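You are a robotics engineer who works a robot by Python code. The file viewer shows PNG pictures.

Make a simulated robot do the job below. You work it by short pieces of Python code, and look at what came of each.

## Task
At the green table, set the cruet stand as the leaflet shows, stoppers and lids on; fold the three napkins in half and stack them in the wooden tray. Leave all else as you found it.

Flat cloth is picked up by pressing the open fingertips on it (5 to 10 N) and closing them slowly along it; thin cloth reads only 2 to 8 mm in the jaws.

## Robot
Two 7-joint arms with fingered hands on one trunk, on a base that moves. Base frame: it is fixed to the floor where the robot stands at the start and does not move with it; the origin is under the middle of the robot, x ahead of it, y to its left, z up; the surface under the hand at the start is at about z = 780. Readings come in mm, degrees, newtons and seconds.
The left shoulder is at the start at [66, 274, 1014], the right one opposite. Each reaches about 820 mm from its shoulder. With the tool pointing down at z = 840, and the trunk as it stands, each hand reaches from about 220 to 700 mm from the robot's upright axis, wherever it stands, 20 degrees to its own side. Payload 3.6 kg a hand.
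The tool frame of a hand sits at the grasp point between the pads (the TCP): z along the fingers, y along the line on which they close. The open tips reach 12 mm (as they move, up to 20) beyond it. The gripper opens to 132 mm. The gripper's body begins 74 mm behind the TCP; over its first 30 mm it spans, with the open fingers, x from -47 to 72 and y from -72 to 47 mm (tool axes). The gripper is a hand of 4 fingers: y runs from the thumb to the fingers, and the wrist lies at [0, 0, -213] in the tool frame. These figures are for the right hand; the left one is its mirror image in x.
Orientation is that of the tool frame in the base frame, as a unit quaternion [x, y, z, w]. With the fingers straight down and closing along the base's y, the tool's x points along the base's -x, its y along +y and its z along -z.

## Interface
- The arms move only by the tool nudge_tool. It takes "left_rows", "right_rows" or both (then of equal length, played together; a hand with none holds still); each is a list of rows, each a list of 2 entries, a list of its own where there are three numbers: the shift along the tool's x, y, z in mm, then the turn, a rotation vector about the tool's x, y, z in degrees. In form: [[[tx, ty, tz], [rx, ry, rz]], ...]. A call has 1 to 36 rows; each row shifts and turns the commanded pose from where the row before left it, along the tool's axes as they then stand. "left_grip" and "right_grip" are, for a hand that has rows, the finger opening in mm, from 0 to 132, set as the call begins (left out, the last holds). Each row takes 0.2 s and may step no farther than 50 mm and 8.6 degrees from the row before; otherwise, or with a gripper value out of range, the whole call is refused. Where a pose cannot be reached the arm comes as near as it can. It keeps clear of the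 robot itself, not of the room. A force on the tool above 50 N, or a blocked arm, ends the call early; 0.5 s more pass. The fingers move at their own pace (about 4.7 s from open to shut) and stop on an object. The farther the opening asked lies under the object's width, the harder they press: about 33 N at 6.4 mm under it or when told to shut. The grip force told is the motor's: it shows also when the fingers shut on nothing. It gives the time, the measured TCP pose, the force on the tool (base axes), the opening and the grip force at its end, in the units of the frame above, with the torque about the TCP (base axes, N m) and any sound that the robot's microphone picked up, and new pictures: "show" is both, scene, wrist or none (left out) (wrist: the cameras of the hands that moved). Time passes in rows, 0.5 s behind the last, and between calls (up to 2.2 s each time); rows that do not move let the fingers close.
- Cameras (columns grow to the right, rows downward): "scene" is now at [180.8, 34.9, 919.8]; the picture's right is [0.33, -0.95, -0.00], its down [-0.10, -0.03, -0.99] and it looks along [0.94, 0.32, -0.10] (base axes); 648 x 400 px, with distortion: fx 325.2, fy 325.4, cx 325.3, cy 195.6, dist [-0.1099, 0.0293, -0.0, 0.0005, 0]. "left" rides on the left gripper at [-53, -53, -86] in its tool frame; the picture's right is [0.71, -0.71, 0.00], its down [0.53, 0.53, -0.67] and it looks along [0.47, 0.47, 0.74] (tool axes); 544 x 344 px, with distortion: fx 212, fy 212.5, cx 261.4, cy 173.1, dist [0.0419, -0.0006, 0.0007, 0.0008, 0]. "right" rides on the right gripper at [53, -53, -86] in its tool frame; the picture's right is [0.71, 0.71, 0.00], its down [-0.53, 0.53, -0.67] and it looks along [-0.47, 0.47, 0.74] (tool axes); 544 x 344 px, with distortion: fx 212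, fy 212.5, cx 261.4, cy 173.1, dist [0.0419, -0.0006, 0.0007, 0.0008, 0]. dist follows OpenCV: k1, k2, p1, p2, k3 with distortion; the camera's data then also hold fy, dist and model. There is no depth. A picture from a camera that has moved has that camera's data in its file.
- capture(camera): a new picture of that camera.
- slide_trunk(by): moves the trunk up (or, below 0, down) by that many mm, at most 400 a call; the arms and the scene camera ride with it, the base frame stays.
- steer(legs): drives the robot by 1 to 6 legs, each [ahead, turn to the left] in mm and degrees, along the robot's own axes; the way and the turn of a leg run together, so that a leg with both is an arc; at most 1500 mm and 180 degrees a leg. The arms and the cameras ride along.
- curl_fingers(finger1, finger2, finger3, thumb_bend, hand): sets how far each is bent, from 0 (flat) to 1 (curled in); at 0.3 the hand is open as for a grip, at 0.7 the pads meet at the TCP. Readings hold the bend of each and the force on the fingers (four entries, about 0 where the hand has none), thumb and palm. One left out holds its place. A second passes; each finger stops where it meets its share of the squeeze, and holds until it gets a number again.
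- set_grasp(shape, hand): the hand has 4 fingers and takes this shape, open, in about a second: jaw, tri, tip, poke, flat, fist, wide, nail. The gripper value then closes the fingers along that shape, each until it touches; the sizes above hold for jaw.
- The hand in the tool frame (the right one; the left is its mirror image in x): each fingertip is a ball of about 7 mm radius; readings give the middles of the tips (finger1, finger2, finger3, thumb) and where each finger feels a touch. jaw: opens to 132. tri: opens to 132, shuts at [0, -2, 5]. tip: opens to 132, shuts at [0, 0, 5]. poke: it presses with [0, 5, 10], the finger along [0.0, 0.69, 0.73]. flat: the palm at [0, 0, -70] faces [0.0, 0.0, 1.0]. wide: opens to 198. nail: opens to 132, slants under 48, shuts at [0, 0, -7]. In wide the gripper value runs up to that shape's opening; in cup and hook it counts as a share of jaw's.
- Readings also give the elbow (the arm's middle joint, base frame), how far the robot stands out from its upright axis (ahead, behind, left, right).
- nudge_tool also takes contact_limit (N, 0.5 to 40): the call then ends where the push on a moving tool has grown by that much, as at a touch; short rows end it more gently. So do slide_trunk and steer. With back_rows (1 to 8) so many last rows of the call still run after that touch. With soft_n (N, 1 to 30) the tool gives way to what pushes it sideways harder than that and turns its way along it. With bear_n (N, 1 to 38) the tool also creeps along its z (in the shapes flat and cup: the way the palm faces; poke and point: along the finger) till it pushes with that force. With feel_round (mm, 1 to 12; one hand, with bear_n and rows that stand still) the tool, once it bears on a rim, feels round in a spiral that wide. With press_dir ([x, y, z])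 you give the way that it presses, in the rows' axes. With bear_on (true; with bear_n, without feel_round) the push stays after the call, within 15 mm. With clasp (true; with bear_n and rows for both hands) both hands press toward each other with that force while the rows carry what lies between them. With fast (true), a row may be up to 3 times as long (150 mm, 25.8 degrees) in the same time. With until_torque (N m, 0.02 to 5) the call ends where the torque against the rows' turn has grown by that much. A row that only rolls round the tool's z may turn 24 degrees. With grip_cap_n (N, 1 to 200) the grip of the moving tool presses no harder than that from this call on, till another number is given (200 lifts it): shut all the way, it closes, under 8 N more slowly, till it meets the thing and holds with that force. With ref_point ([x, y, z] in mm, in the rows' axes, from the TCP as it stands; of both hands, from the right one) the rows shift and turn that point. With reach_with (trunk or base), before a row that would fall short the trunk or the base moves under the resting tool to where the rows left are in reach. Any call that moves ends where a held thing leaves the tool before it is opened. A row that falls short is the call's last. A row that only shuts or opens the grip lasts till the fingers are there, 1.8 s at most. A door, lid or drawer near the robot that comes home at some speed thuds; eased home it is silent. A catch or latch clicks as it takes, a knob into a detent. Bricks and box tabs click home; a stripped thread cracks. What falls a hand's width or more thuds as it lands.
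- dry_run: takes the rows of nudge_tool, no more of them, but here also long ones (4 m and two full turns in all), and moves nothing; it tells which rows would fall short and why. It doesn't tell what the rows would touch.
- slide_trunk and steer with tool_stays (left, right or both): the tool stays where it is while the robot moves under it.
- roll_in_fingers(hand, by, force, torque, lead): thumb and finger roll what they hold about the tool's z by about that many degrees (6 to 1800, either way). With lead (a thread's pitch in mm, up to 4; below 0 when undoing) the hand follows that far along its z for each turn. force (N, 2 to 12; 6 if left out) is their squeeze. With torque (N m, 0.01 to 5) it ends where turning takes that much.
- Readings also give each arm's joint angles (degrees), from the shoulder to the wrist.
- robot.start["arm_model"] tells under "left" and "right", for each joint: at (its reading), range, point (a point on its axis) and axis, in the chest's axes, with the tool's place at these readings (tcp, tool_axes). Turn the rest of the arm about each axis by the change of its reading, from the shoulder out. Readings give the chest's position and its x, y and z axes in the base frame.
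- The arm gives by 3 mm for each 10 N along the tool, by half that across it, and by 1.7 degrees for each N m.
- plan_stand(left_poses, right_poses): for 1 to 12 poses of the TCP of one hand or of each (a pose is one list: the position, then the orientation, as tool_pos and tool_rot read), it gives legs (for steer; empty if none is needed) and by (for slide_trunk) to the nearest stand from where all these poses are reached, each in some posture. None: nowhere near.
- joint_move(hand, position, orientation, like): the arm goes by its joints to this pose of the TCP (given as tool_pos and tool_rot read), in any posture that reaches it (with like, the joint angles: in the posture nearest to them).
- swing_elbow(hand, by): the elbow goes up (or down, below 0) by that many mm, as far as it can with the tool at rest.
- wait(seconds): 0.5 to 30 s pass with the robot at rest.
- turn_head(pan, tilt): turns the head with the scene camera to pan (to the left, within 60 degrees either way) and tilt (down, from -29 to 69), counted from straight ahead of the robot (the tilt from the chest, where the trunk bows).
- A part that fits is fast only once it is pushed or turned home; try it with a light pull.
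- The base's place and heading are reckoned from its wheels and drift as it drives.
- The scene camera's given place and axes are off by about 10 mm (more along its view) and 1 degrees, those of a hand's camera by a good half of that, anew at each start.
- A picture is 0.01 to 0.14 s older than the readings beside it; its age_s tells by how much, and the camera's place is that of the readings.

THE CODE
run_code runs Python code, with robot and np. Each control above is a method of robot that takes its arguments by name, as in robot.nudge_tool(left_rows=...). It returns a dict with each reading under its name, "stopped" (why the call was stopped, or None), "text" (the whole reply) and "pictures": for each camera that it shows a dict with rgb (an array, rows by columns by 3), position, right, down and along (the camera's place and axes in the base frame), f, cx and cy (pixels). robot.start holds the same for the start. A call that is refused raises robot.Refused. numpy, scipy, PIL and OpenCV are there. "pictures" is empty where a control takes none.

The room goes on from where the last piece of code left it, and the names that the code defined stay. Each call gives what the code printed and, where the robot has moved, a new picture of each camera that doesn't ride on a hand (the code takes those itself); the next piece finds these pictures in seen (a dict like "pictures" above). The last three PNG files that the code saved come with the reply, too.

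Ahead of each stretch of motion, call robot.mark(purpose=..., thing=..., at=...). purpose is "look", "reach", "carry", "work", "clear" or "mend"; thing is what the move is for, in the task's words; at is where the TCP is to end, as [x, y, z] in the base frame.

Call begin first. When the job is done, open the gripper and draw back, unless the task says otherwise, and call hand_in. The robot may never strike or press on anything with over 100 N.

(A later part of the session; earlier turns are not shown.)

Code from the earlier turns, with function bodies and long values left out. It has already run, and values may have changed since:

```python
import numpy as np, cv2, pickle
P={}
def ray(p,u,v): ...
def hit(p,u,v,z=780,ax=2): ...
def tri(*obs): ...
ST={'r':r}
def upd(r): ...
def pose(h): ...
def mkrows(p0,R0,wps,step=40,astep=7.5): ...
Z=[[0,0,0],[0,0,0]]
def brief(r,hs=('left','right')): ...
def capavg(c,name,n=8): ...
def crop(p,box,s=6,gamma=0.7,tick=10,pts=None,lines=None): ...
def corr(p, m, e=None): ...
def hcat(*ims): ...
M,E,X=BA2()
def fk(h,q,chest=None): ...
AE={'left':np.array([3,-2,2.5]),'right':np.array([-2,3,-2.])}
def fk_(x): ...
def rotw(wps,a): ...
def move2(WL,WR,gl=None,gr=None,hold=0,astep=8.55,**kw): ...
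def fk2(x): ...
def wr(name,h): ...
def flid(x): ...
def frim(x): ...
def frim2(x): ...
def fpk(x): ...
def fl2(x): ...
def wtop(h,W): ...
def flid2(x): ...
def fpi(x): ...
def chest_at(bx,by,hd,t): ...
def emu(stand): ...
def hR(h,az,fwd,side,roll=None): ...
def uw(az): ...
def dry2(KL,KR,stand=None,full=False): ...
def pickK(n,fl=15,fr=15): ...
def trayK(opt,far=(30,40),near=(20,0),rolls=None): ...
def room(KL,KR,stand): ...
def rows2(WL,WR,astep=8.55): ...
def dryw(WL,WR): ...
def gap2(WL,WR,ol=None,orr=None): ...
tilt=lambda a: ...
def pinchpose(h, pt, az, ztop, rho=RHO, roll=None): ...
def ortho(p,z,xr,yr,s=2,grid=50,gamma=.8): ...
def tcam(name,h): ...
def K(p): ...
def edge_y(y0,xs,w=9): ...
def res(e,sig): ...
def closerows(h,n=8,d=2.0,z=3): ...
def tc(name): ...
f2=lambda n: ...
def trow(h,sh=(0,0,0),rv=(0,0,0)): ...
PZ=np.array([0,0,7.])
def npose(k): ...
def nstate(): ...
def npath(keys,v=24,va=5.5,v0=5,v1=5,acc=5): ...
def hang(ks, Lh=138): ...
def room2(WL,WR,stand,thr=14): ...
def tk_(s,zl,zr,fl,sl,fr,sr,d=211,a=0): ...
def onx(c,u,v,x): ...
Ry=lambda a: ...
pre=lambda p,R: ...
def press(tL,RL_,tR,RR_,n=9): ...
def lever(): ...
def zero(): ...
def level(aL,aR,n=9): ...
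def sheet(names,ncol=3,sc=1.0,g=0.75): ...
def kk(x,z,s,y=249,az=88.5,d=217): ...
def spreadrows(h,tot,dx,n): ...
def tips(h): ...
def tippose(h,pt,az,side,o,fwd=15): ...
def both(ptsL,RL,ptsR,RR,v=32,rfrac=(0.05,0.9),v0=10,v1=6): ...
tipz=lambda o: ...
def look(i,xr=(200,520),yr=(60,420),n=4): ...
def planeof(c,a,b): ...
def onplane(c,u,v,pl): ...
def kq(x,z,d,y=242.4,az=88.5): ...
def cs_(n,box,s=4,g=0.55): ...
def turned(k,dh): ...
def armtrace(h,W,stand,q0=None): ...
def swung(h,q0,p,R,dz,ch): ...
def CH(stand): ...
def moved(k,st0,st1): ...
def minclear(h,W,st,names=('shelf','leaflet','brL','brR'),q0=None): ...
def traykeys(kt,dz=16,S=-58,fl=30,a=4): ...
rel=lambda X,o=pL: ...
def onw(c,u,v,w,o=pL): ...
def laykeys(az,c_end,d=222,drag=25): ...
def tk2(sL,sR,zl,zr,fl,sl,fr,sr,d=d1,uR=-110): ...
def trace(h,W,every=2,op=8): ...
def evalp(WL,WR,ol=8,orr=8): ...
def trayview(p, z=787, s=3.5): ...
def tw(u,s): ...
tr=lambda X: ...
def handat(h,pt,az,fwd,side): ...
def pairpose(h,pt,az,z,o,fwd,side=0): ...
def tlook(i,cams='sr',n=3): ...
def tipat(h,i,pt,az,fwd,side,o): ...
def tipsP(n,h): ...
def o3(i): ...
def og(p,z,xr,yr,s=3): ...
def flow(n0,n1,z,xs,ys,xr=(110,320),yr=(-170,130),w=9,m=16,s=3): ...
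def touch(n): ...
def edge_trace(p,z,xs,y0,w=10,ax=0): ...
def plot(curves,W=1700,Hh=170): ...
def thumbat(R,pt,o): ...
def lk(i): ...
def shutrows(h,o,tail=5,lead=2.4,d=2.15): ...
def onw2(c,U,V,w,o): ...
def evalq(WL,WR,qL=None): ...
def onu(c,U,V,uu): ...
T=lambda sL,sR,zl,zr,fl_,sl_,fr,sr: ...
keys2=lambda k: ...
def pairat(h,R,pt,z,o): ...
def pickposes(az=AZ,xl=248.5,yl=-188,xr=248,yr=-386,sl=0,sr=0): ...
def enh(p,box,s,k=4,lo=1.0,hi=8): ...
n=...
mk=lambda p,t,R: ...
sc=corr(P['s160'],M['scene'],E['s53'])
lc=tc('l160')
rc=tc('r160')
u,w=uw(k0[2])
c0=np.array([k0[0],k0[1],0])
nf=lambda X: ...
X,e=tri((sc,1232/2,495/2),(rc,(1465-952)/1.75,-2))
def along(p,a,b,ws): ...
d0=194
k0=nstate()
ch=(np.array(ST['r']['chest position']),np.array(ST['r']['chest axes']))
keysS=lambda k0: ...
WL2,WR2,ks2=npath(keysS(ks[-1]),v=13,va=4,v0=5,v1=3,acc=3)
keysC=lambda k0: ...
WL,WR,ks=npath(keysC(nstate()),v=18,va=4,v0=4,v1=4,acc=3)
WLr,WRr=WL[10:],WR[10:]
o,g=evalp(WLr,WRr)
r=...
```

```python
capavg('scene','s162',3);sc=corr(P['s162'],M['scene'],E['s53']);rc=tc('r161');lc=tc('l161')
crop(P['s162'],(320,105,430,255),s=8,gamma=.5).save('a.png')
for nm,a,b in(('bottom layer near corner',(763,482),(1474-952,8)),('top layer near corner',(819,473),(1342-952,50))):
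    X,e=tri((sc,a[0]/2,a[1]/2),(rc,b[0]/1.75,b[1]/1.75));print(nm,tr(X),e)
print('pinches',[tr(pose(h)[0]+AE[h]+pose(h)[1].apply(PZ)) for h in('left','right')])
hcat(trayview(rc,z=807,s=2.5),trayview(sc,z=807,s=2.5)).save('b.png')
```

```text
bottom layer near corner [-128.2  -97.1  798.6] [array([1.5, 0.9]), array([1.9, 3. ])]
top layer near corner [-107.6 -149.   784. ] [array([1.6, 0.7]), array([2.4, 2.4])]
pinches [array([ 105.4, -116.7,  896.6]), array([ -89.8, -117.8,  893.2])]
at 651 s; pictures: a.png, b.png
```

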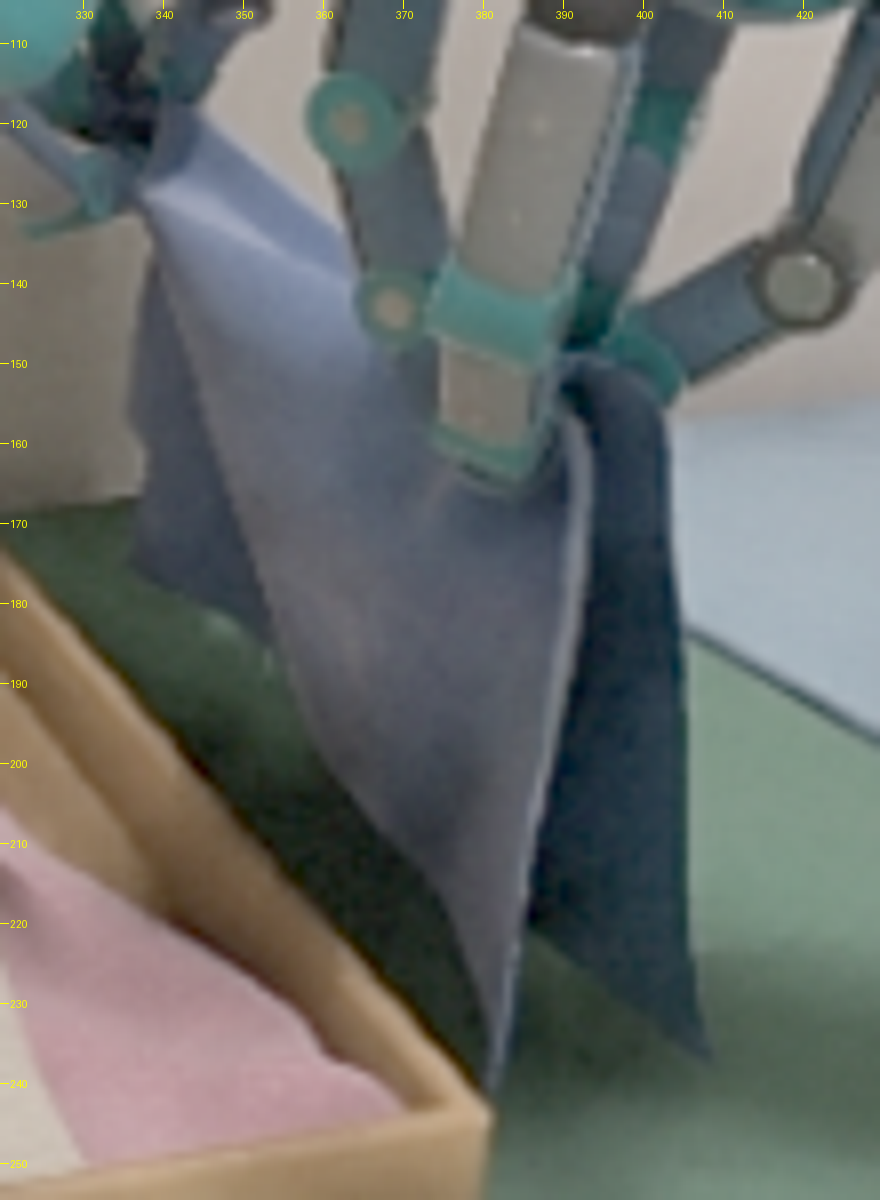

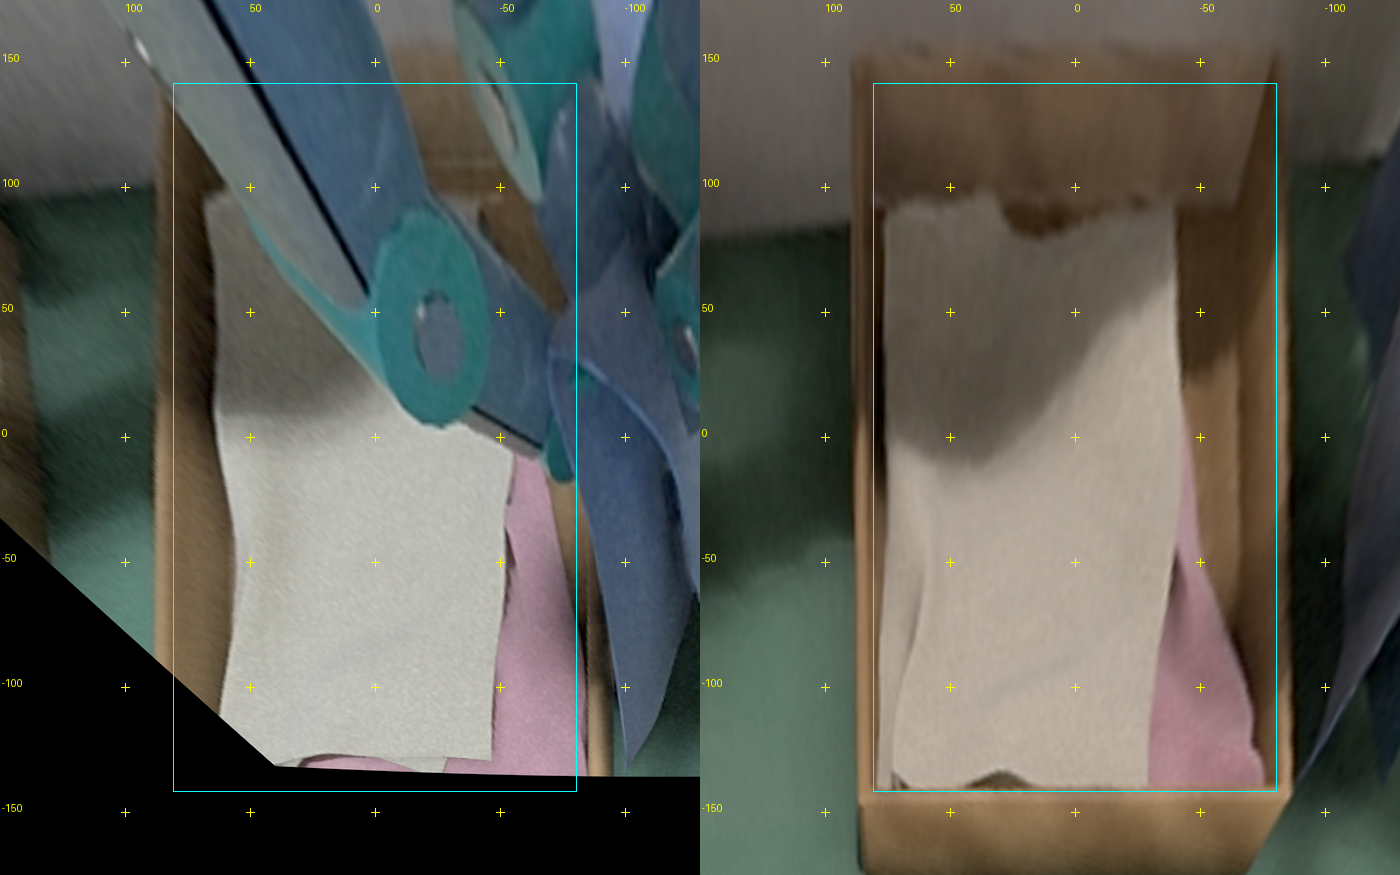

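```python
keys=[nstate(),T(-85,-85,892,888,33,-50,18,0),T(-55,-55,884,882,33,-47,18,-1),T(-26,-24,866,866,32,-41,18,-3),T(0,4,845,845,31,-35,17,-6)]
WL,WR,ks=npath(keys,v=13,va=4,v0=5,v1=6,acc=3);o,g=evalp(WL,WR);print(len(WL),o,g)
assert g[0]>25 and o['l'][0].get('shelf',(99,))[0]>=18 and dryw(WL,WR)
robot.mark(purpose='carry',thing='blue napkin',at=[641,-154,826])
r=move2(WL,WR,hold=0)
print(nstate().round(1))
tlook(163,'srl',n=1)
```

```text
13 {'l': ({}, 'err', 0.0, 'j4', 45, 'j6', 25, 35), 'r': ({}, 'err', 0.0, 'j4', 72, 'j6', 81, 83)} (63, 'wrist', 'body', 12)
13 rows: every row is in reach
t 653.9 stopped None
left [640.1, -174.2, 846.2] [0.337, 0.858, -0.196, 0.333] F [1.3, -1.7, -2.1] T [-0.03, 0.03, -0.01] open 1.3 g 9.5 ff [0.1, 0.0, 0.0, 0.1, 0.1, 0.1] q [78.7, 31.7, -78.4, 62.9, -115.3, 35.9, -51.2] elb [418.0, 199.0, 1058.9]
right [456.1, -154.7, 851.5] [0.43, 0.89, 0.001, 0.154] F [0.1, -0.2, 0.0] T [0.0, 0.03, 0.02] open 0.0 g 9.4 ff [0.0, 0.0, 0.1, 0.0, 0.0, 0.0] q [86.7, 14.3, -74.5, 74.0, 66.1, -83.5, 16.6] elb [202.0, -340.1, 1076.0]
["left joints allow a turn about the tool's z of: [130.0, -260.0]", "right joints allow a turn about the tool's z of: [180.0, -190.0]"]
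[ 550.  -166.1   -7.7  194.7  844.8  845.5   30.7  -35.4   16.8   -5.6]
at 654 s; pictures: scene, h.png, s.png, o.png
```

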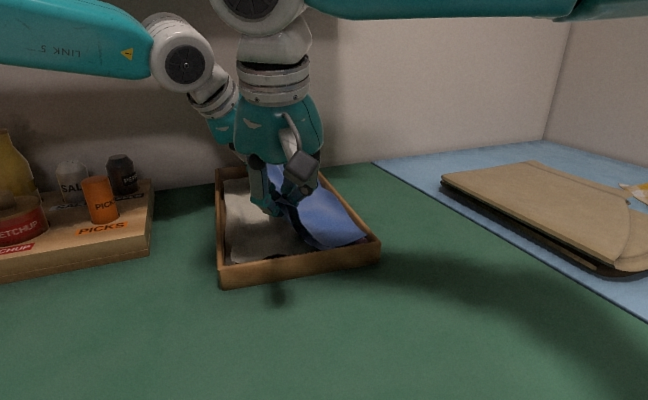

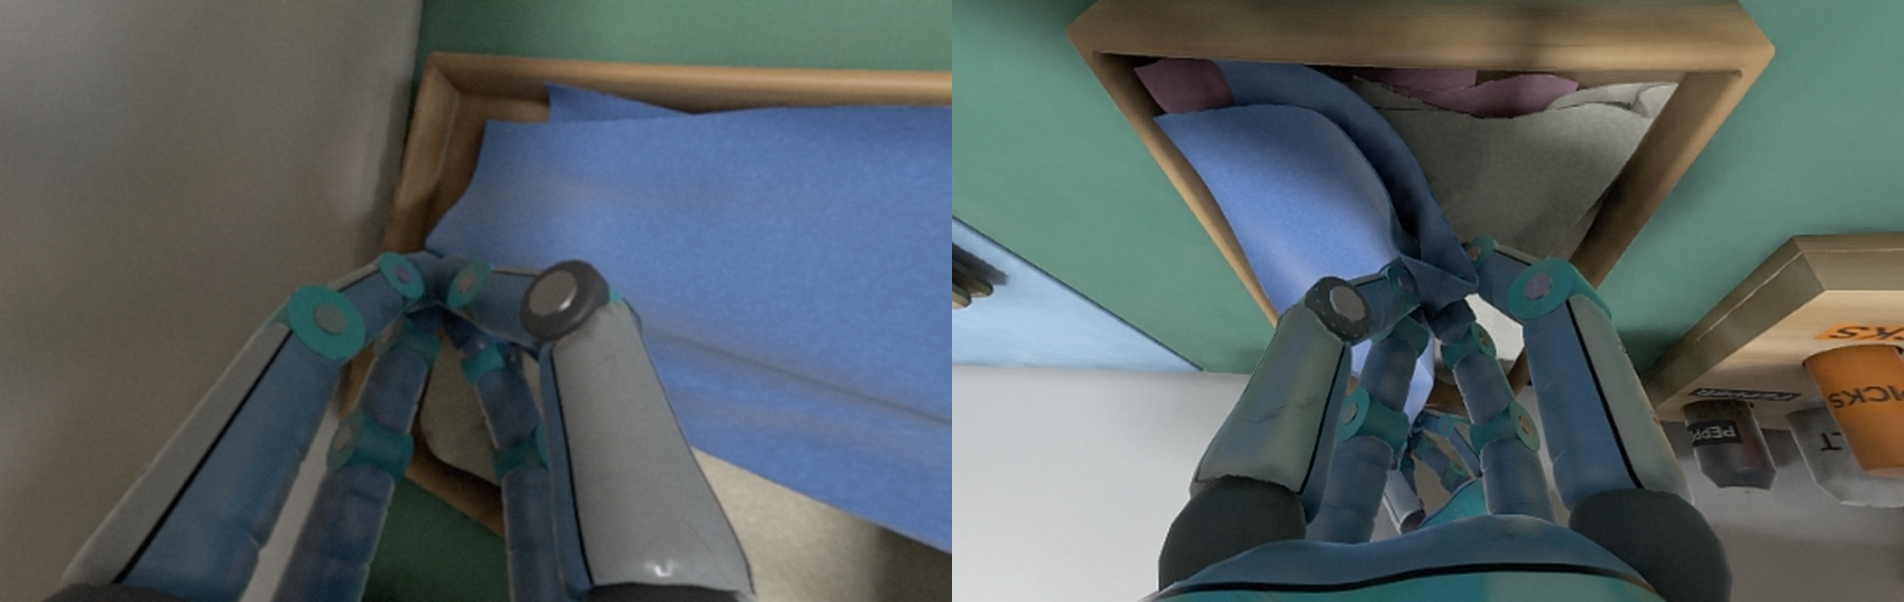

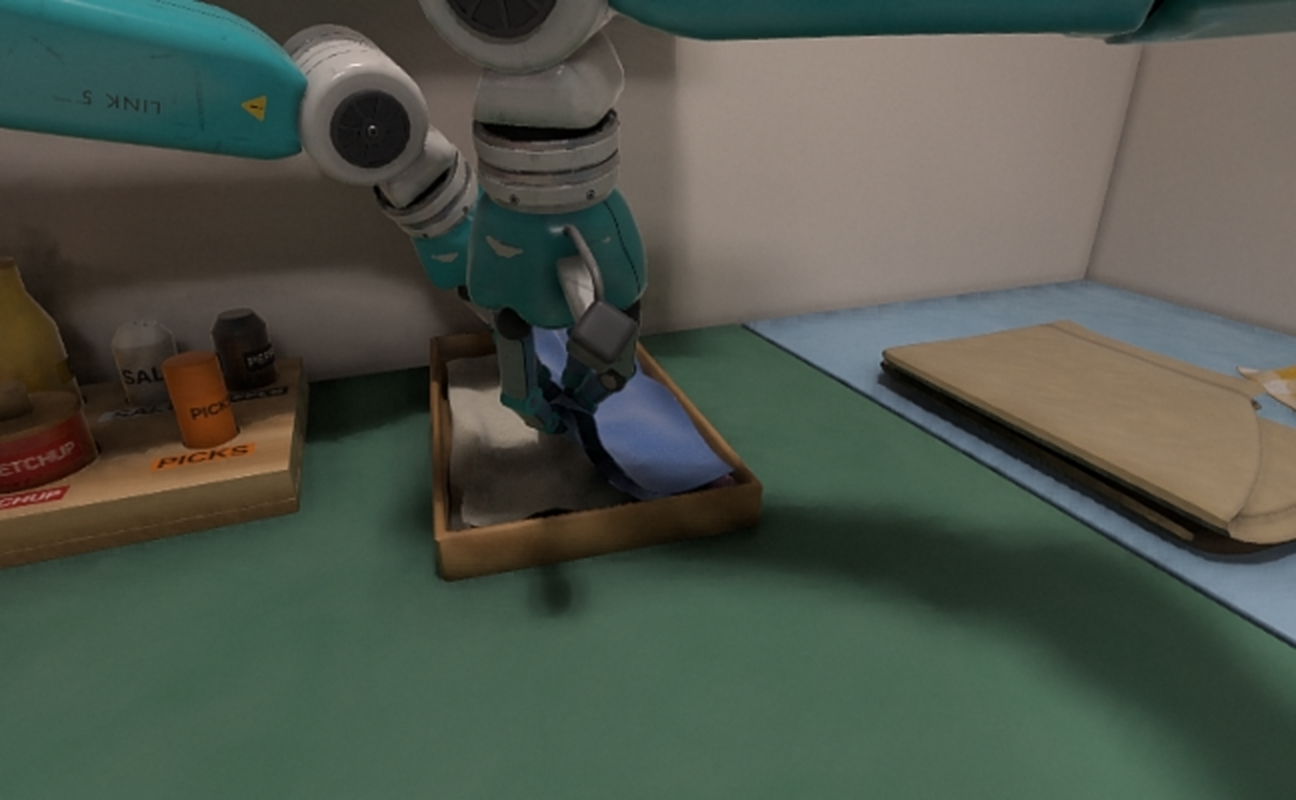

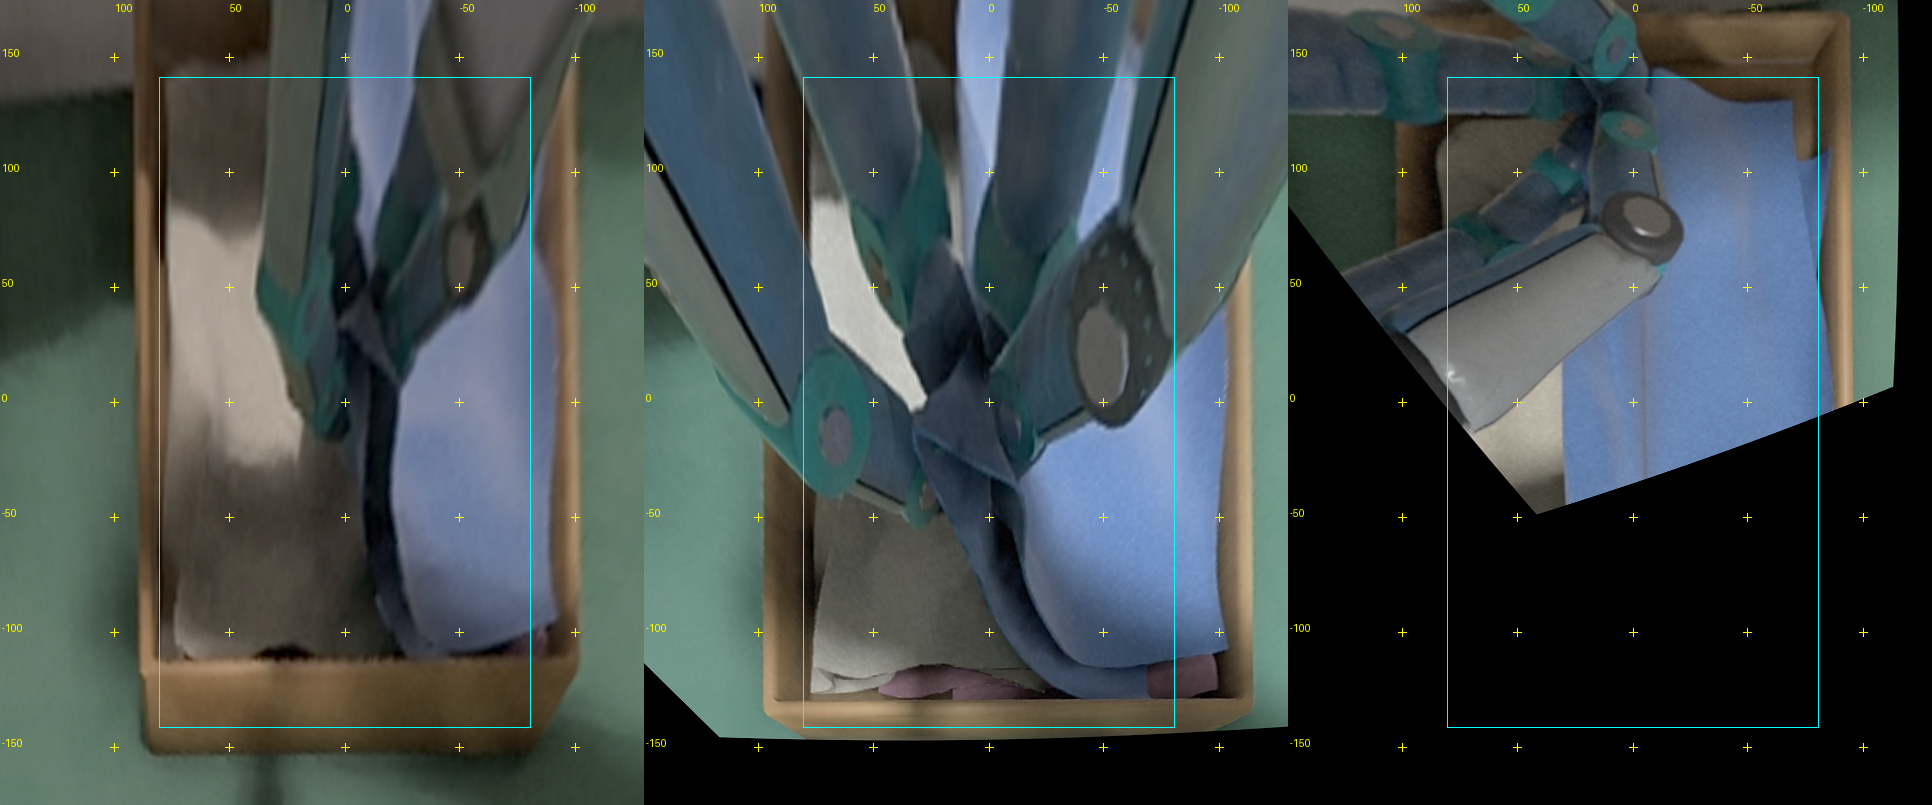

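```python
keys=[nstate(),T(18,24,831,830,29,-33,16,-11),T(31,39,823,820,28,-31,16,-16)]
WL,WR,ks=npath(keys,v=10,va=3.5,v0=5,v1=3,acc=3);o,g=evalp(WL,WR,0,0);print(len(WL),o,g,evalp(WL[-1:],WR[-1:],22,22))
assert g[0]>25 and min([v[0] for h in 'lr' for v in o[h][0].values()]+[99])>=4 and dryw(WL,WR)
robot.mark(purpose='carry',thing='blue napkin',at=[round(float(v)) for v in WL[-1][0]])
r=move2(WL,WR,hold=1)
print(nstate().round(1))
tlook(164,'srl',n=1)
```

```text
6 {'l': ({'tray': (13, 'finger', 5)}, 'err', 0.0, 'j4', 61, 'j6', 35, 37), 'r': ({'tray': (20, 'finger', 5)}, 'err', 0.0, 'j4', 56, 'j6', 83, 87)} (61, 'fore', 'wrist', 5) ({'l': ({'tray': (9, 'finger', 0)}, 'err', 0.0, 'j4', 61, 'j6', 37, 37), 'r': ({'tray': (13, 'finger', 0)}, 'err', 0.0, 'j4', 56, 'j6', 87, 87)}, (61, 'fore', 'wrist', 0))
6 rows: every row is in reach
t 655.8 stopped None
left [644.1, -144.0, 824.7] [0.369, 0.862, -0.174, 0.301] F [0.8, -2.1, -1.5] T [0.09, 0.05, 0.05] open 1.3 g 8.9 ff [0.0, 0.0, 0.0, 0.0, 0.0, 0.0] q [77.5, 33.8, -79.0, 62.1, -107.4, 37.5, -62.3] elb [420.0, 212.1, 1056.0]
right [461.4, -118.7, 825.7] [0.428, 0.882, -0.089, 0.176] F [0.0, 0.4, -0.4] T [-0.11, -0.01, 0.0] open 0.0 g 9.3 ff [0.0, 0.0, 0.0, 0.1, 0.0, 0.0] q [89.8, -0.4, -79.4, 56.9, 63.9, -87.7, 15.8] elb [211.9, -258.8, 1069.1]
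["left joints allow a turn about the tool's z of: [110.0, -270.0]", "right joints allow a turn about the tool's z of: [160.0, -190.0]"]
[ 554.3 -133.5   -9.   194.   822.9  819.9   27.9  -30.9   16.2  -16.2]
at 656 s; pictures: scene, h.png, s.png, o.png
```

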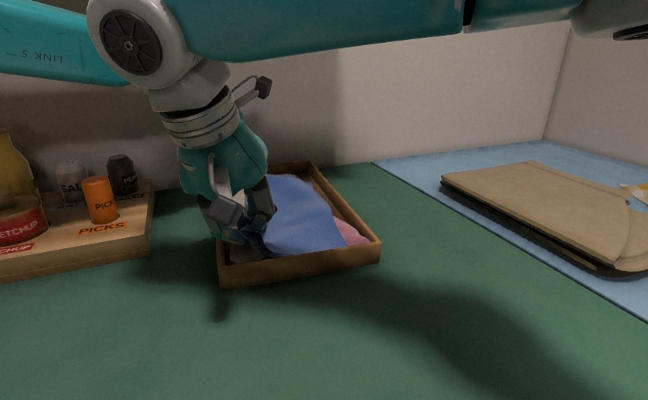

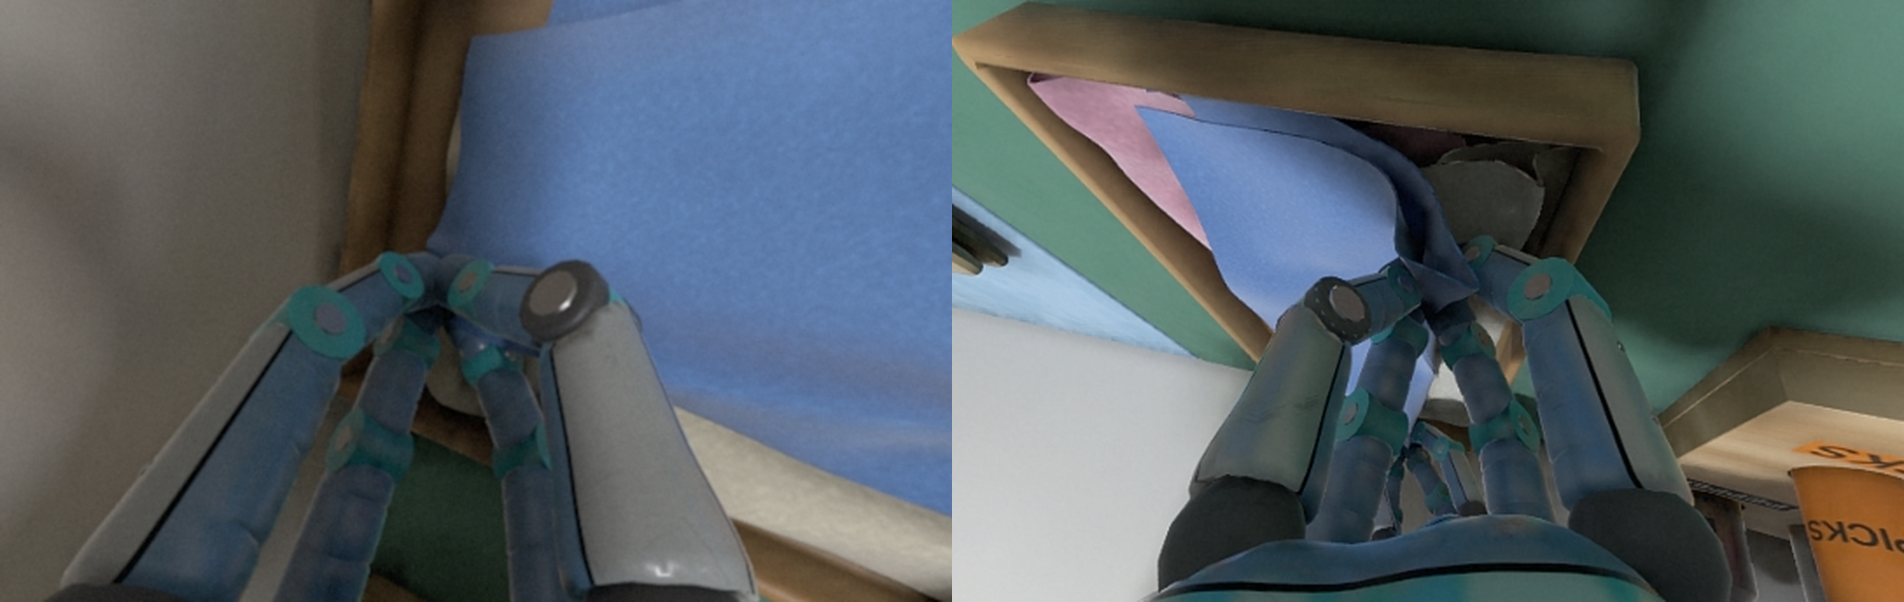

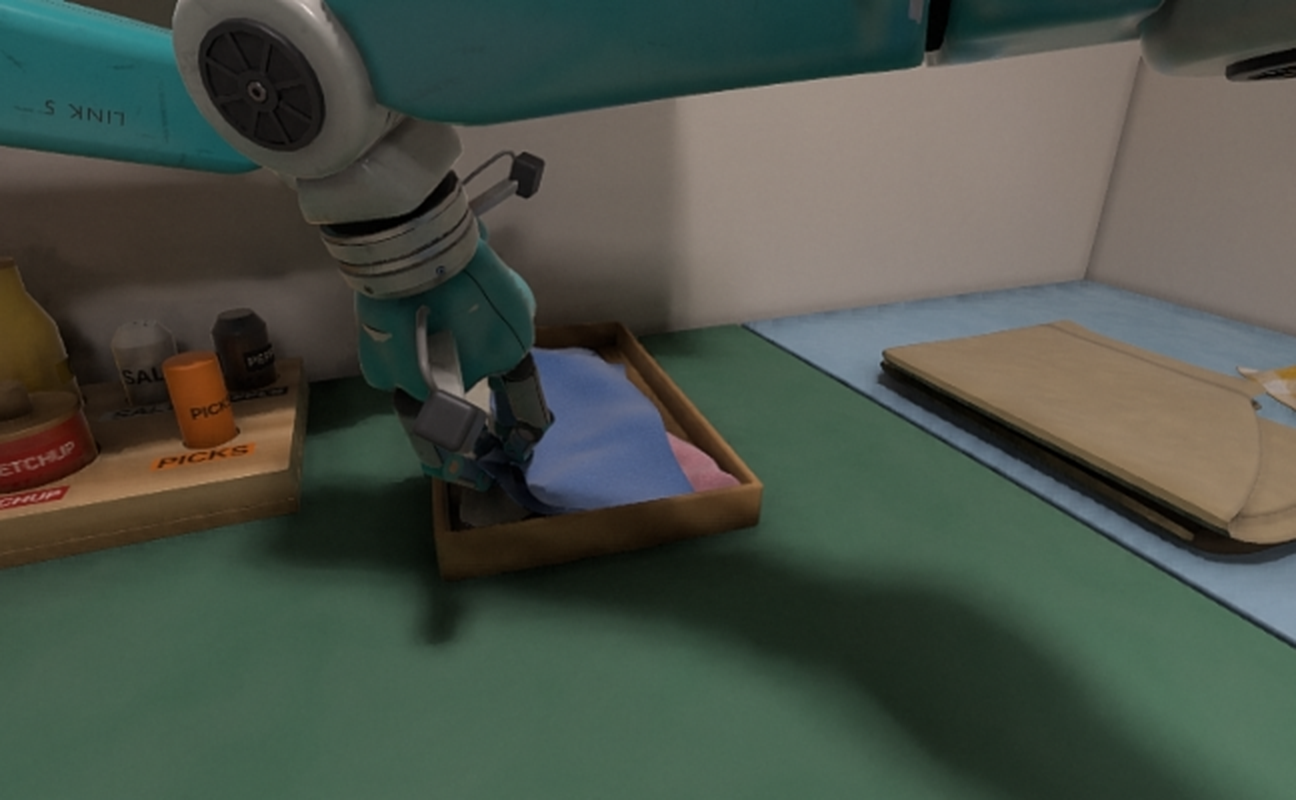

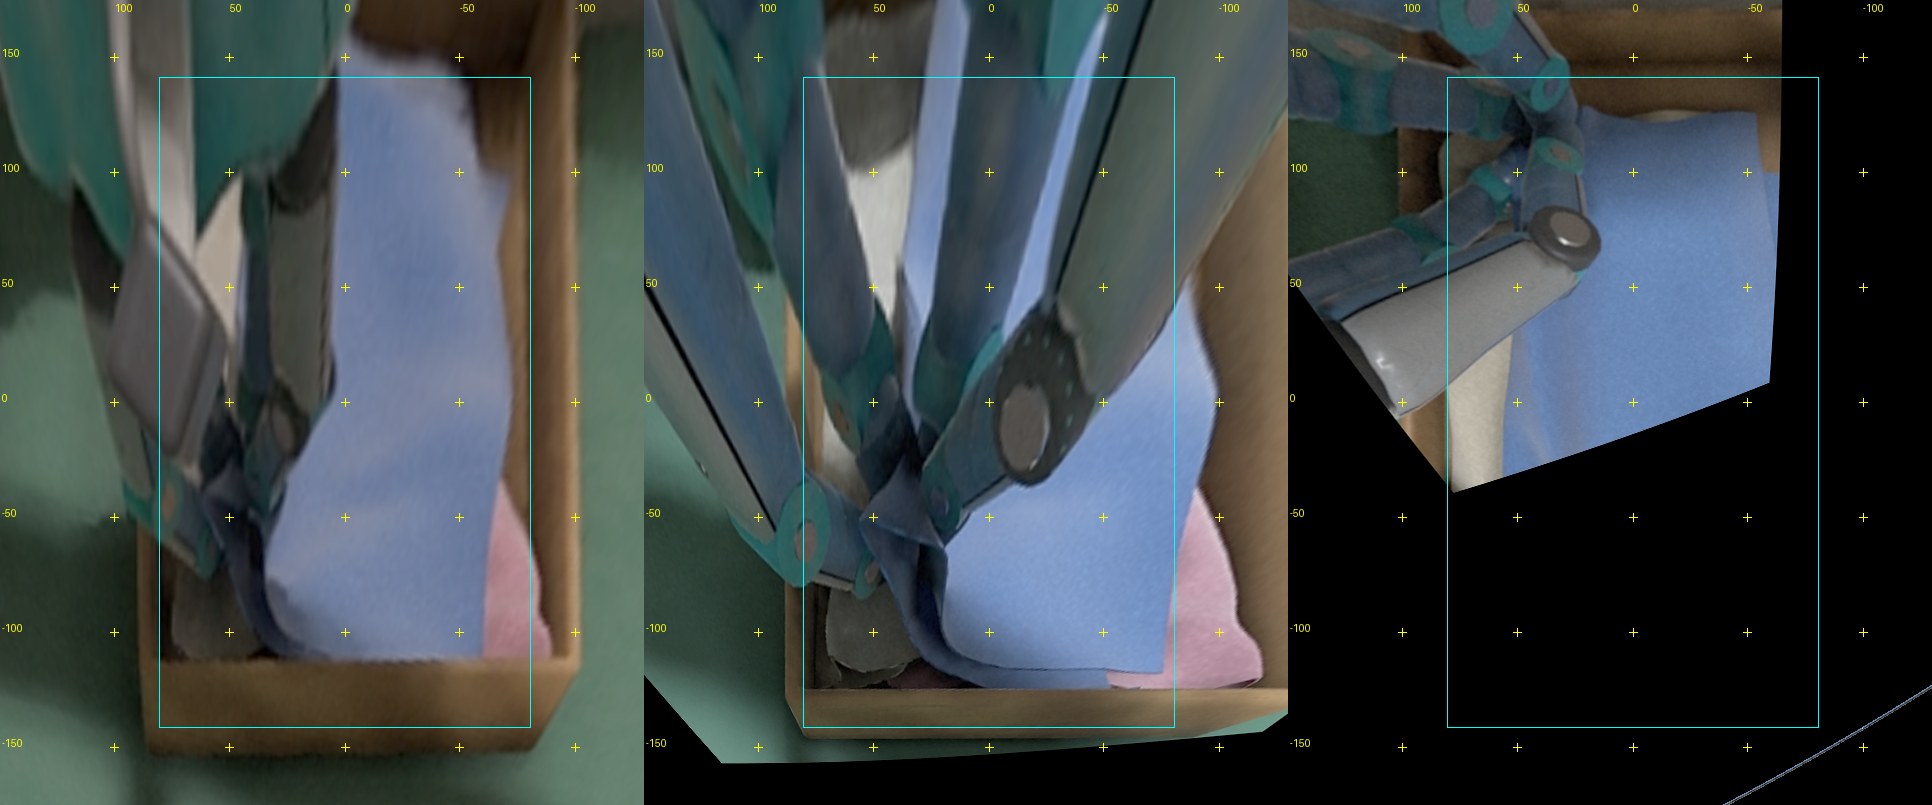

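```python
keys=[nstate(),T(42,49,831,828,28,-30,16,-15),T(50,54,848,848,29,-30,16,-12),T(45,48,880,888,31,-35,16,-7)]
WL,WR,ks=npath(keys,v=13,va=4,v0=5,v1=8,acc=4)
e=evalp(WL,WR,22,22);print(len(WL),e)
assert e[1][0]>25 and e[0]['l'][0].get('shelf',(99,))[0]>=18 and min([v[0] for h in 'lr' for v in e[0][h][0].values()]+[99])>=4 and dryw(WL,WR)
robot.mark(purpose='clear',thing='blue napkin',at=[round(float(x)) for x in WL[-1][0]])
a={}
for h,Wx in(('left',WL),('right',WR)):
    p,R=pose(h);a[h+'_rows']=[Z]+mkrows(p,R,Wx,50,8.55)
n=max(len(v) for v in a.values())
for k in a:a[k]+=[Z]*(n-len(a[k]))
r=upd(robot.nudge_tool(**a,left_grip=21,right_grip=21));brief(r)
tlook(165,'srl',n=1)
```

```text
8 ({'l': ({'tray': (10, 'finger', 0), 'shelf': (15, 'fore', 7)}, 'err', 0.0, 'j4', 62, 'j6', 37, 40), 'r': ({'tray': (12, 'finger', 0)}, 'err', 0.0, 'j4', 55, 'j6', 87, 88)}, (58, 'wrist', 'body', 7))
Traceback (most recent call last):
  File "code328", line 4, in <module>
    assert e[1][0]>25 and e[0]['l'][0].get('shelf',(99,))[0]>=18 and min([v[0] for h in 'lr' for v in e[0][h][0].values()]+[99])>=4 and dryw(WL,WR)
           ^^^^^^^^^^^^^^^^^^^^^^^^^^^^^^^^^^^^^^^^^^^^^^^^^^^^^^^^^^^^^^^^^^^^^^^^^^^^^^^^^^^^^^^^^^^^^^^^^^^^^^^^^^^^^^^^^^^^^^^^^^^^^^^^^^^^^^^^
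AssertionError
at 656 s; pictures: none, as the robot has not moved
```

```python
keys=[nstate(),T(42,49,831,828,28,-30,16,-15),T(49,54,846,848,29,-31,16,-12),T(44,50,864,880,32,-38,16,-8)]
WL,WR,ks=npath(keys,v=13,va=4,v0=5,v1=8,acc=4)
e=evalp(WL,WR,22,22);print(len(WL),e)
assert e[1][0]>25 and e[0]['l'][0].get('shelf',(99,))[0]>=18 and min([v[0] for h in 'lr' for v in e[0][h][0].values()]+[99])>=4 and dryw(WL,WR)
robot.mark(purpose='clear',thing='blue napkin',at=[round(float(x)) for x in WL[-1][0]])
a={}
for h,Wx in(('left',WL),('right',WR)):
    p,R=pose(h);a[h+'_rows']=[Z]+mkrows(p,R,Wx,50,8.55)
n=max(len(v) for v in a.values())
for k in a:a[k]+=[Z]*(n-len(a[k]))
r=upd(robot.nudge_tool(**a,left_grip=21,right_grip=21));brief(r)
tlook(165,'srl',n=1)
```

```text
7 ({'l': ({'tray': (10, 'finger', 0)}, 'err', 0.0, 'j4', 62, 'j6', 34, 39), 'r': ({'tray': (12, 'finger', 0)}, 'err', 0.0, 'j4', 55, 'j6', 87, 88)}, (53, 'wrist', 'body', 6))
7 rows: every row is in reach
t 659.2 stopped None
left [643.7, -130.2, 865.4] [0.329, 0.852, -0.216, 0.344] F [1.3, -2.5, -1.7] T [0.07, 0.04, 0.03] open 22.1 g 0.0 ff [0.0, 0.1, 0.0, 0.1, 0.0, 0.1] q [76.4, 41.4, -76.8, 73.7, -117.0, 34.2, -48.7] elb [424.0, 251.8, 1066.7]
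right [462.7, -109.1, 886.3] [0.439, 0.886, -0.022, 0.15] F [0.6, 0.6, -0.4] T [-0.14, 0.08, -0.02] open 22.6 g 0.0 ff [0.0, 0.0, 0.1, 0.0, 0.0, 0.1] q [92.6, 5.5, -72.4, 63.9, 68.8, -88.6, 16.3] elb [213.9, -285.9, 1097.8]
["left joints allow a turn about the tool's z of: [210.0, -270.0]", "right joints allow a turn about the tool's z of: [170.0, -190.0]"]
at 659 s; pictures: scene, h.png, s.png, o.png
```

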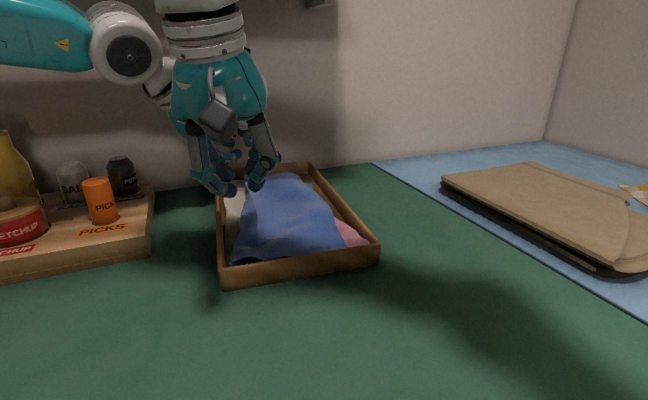

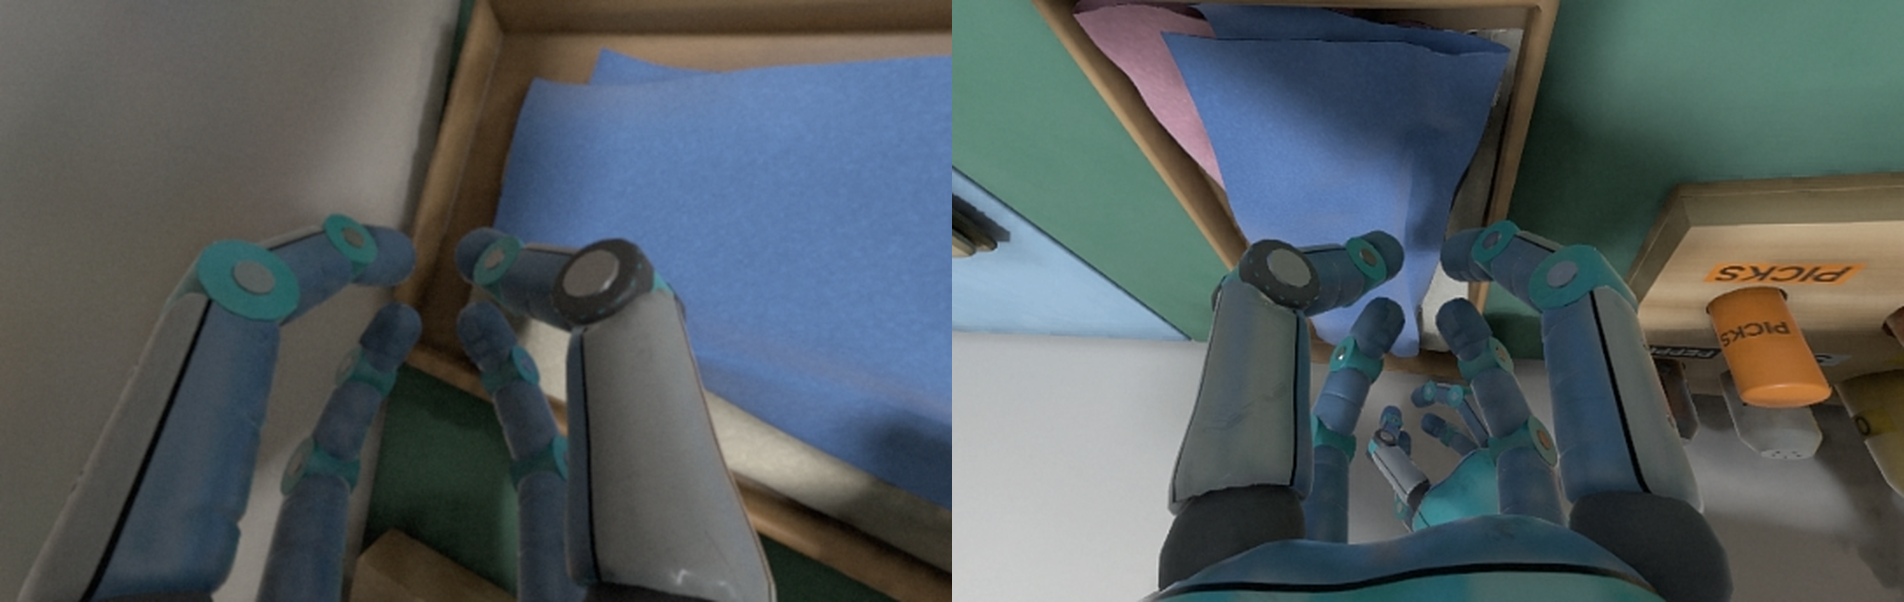

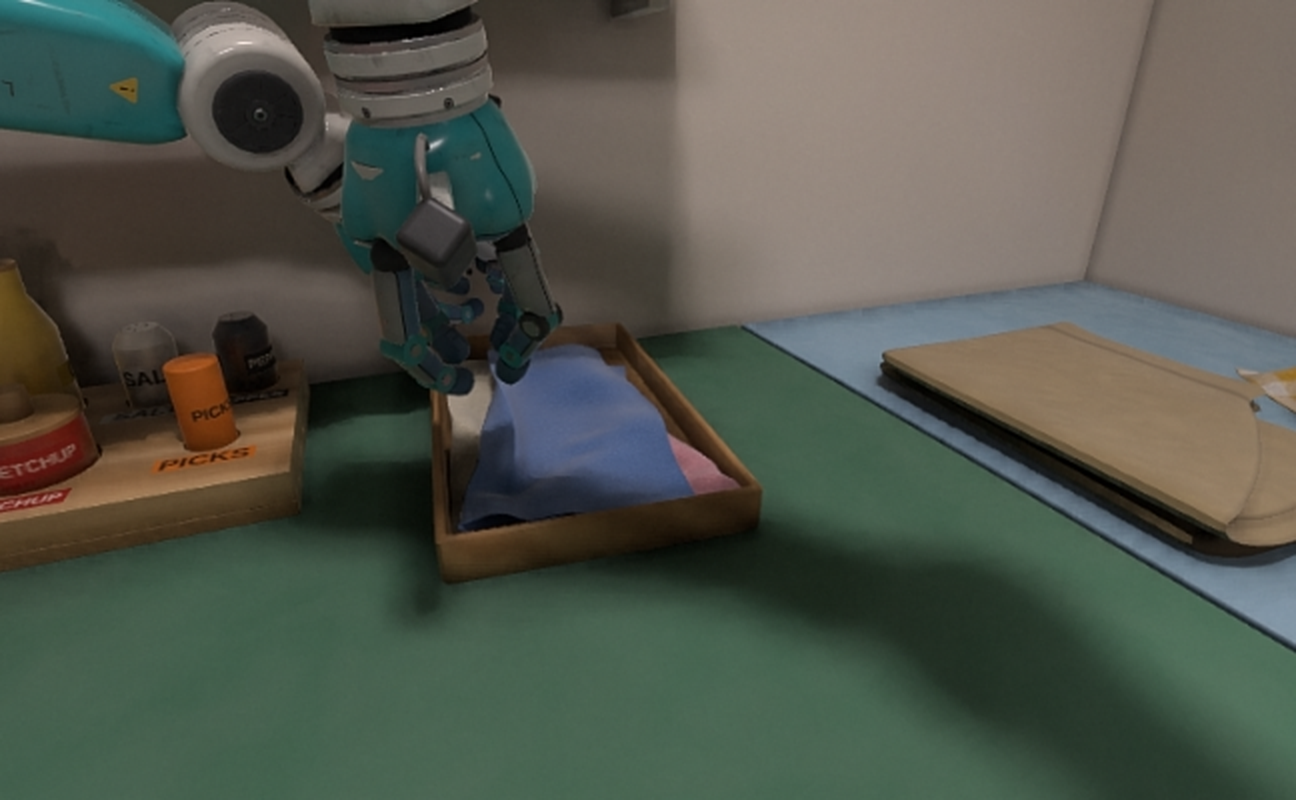

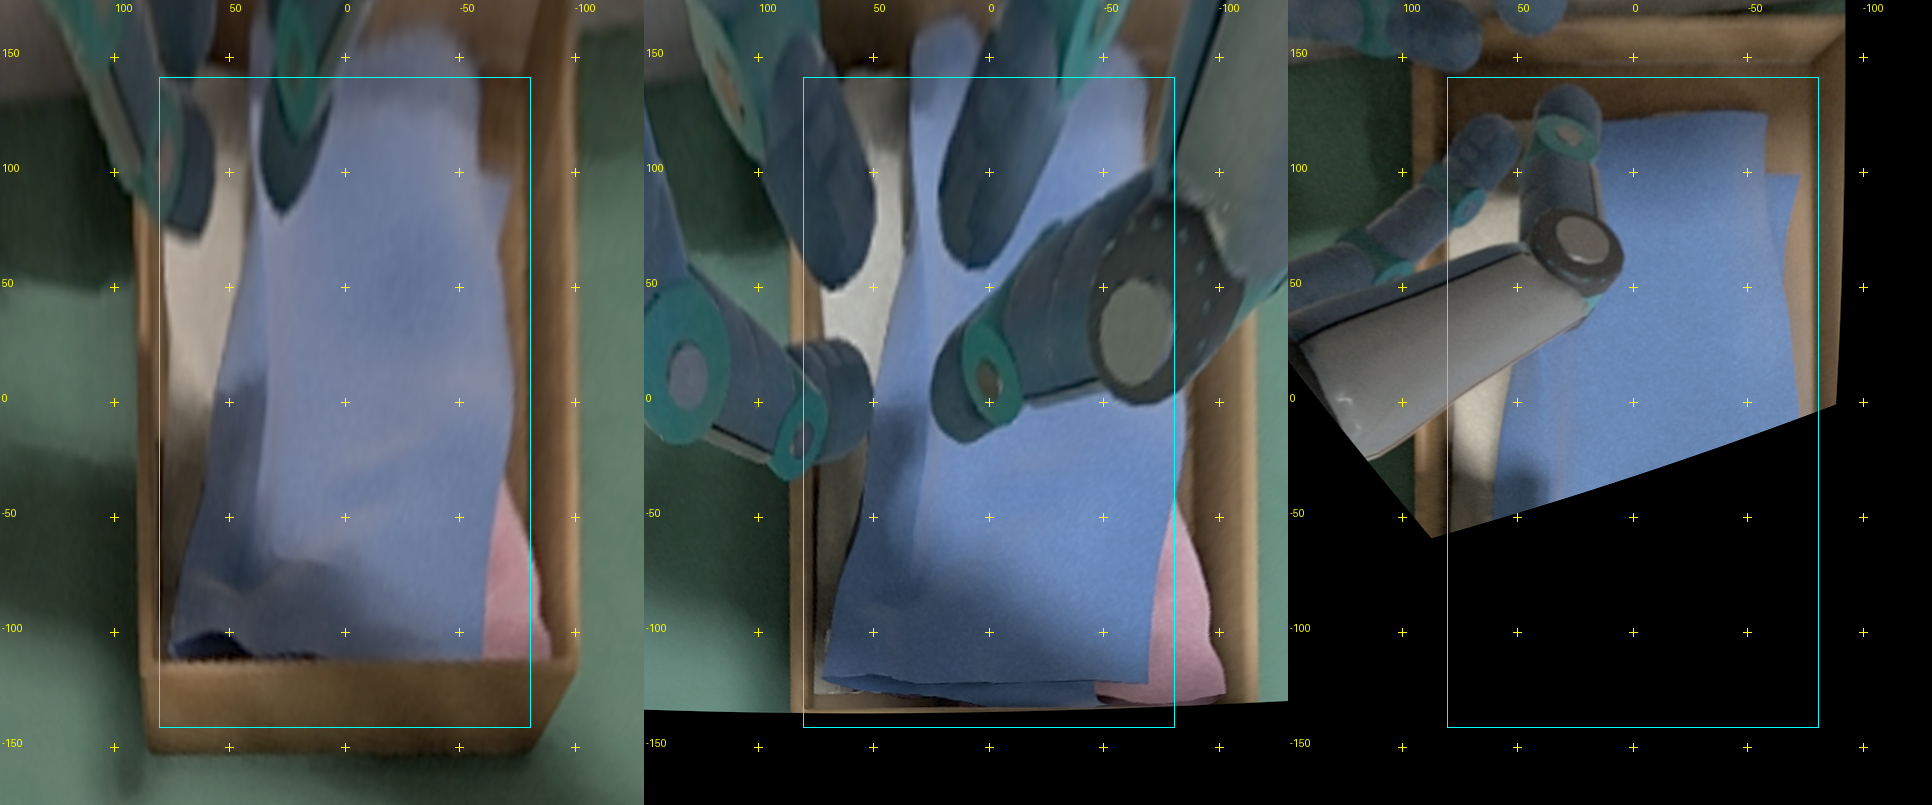

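```python
look(166,None,n=4)
crop(P['s166'],(205,150,395,295),s=8,gamma=.6).save('a.png')
hcat(crop(P['r166'],(60,0,350,230),s=4,gamma=.6,tick=20),crop(P['l166'],(240,130,400,300),s=4,gamma=.6,tick=20)).save('b.png')
sc=corr(P['s166'],M['scene'],E['s53']);rc=tc('r166');lc=tc('l166')
print(tr(lc['position']),tr(rc['position']))
```

```text
[ 51.5  32.3 962.8] [-188.7   58.3  950.8]
at 659 s; pictures: s.png, a.png, b.png
```

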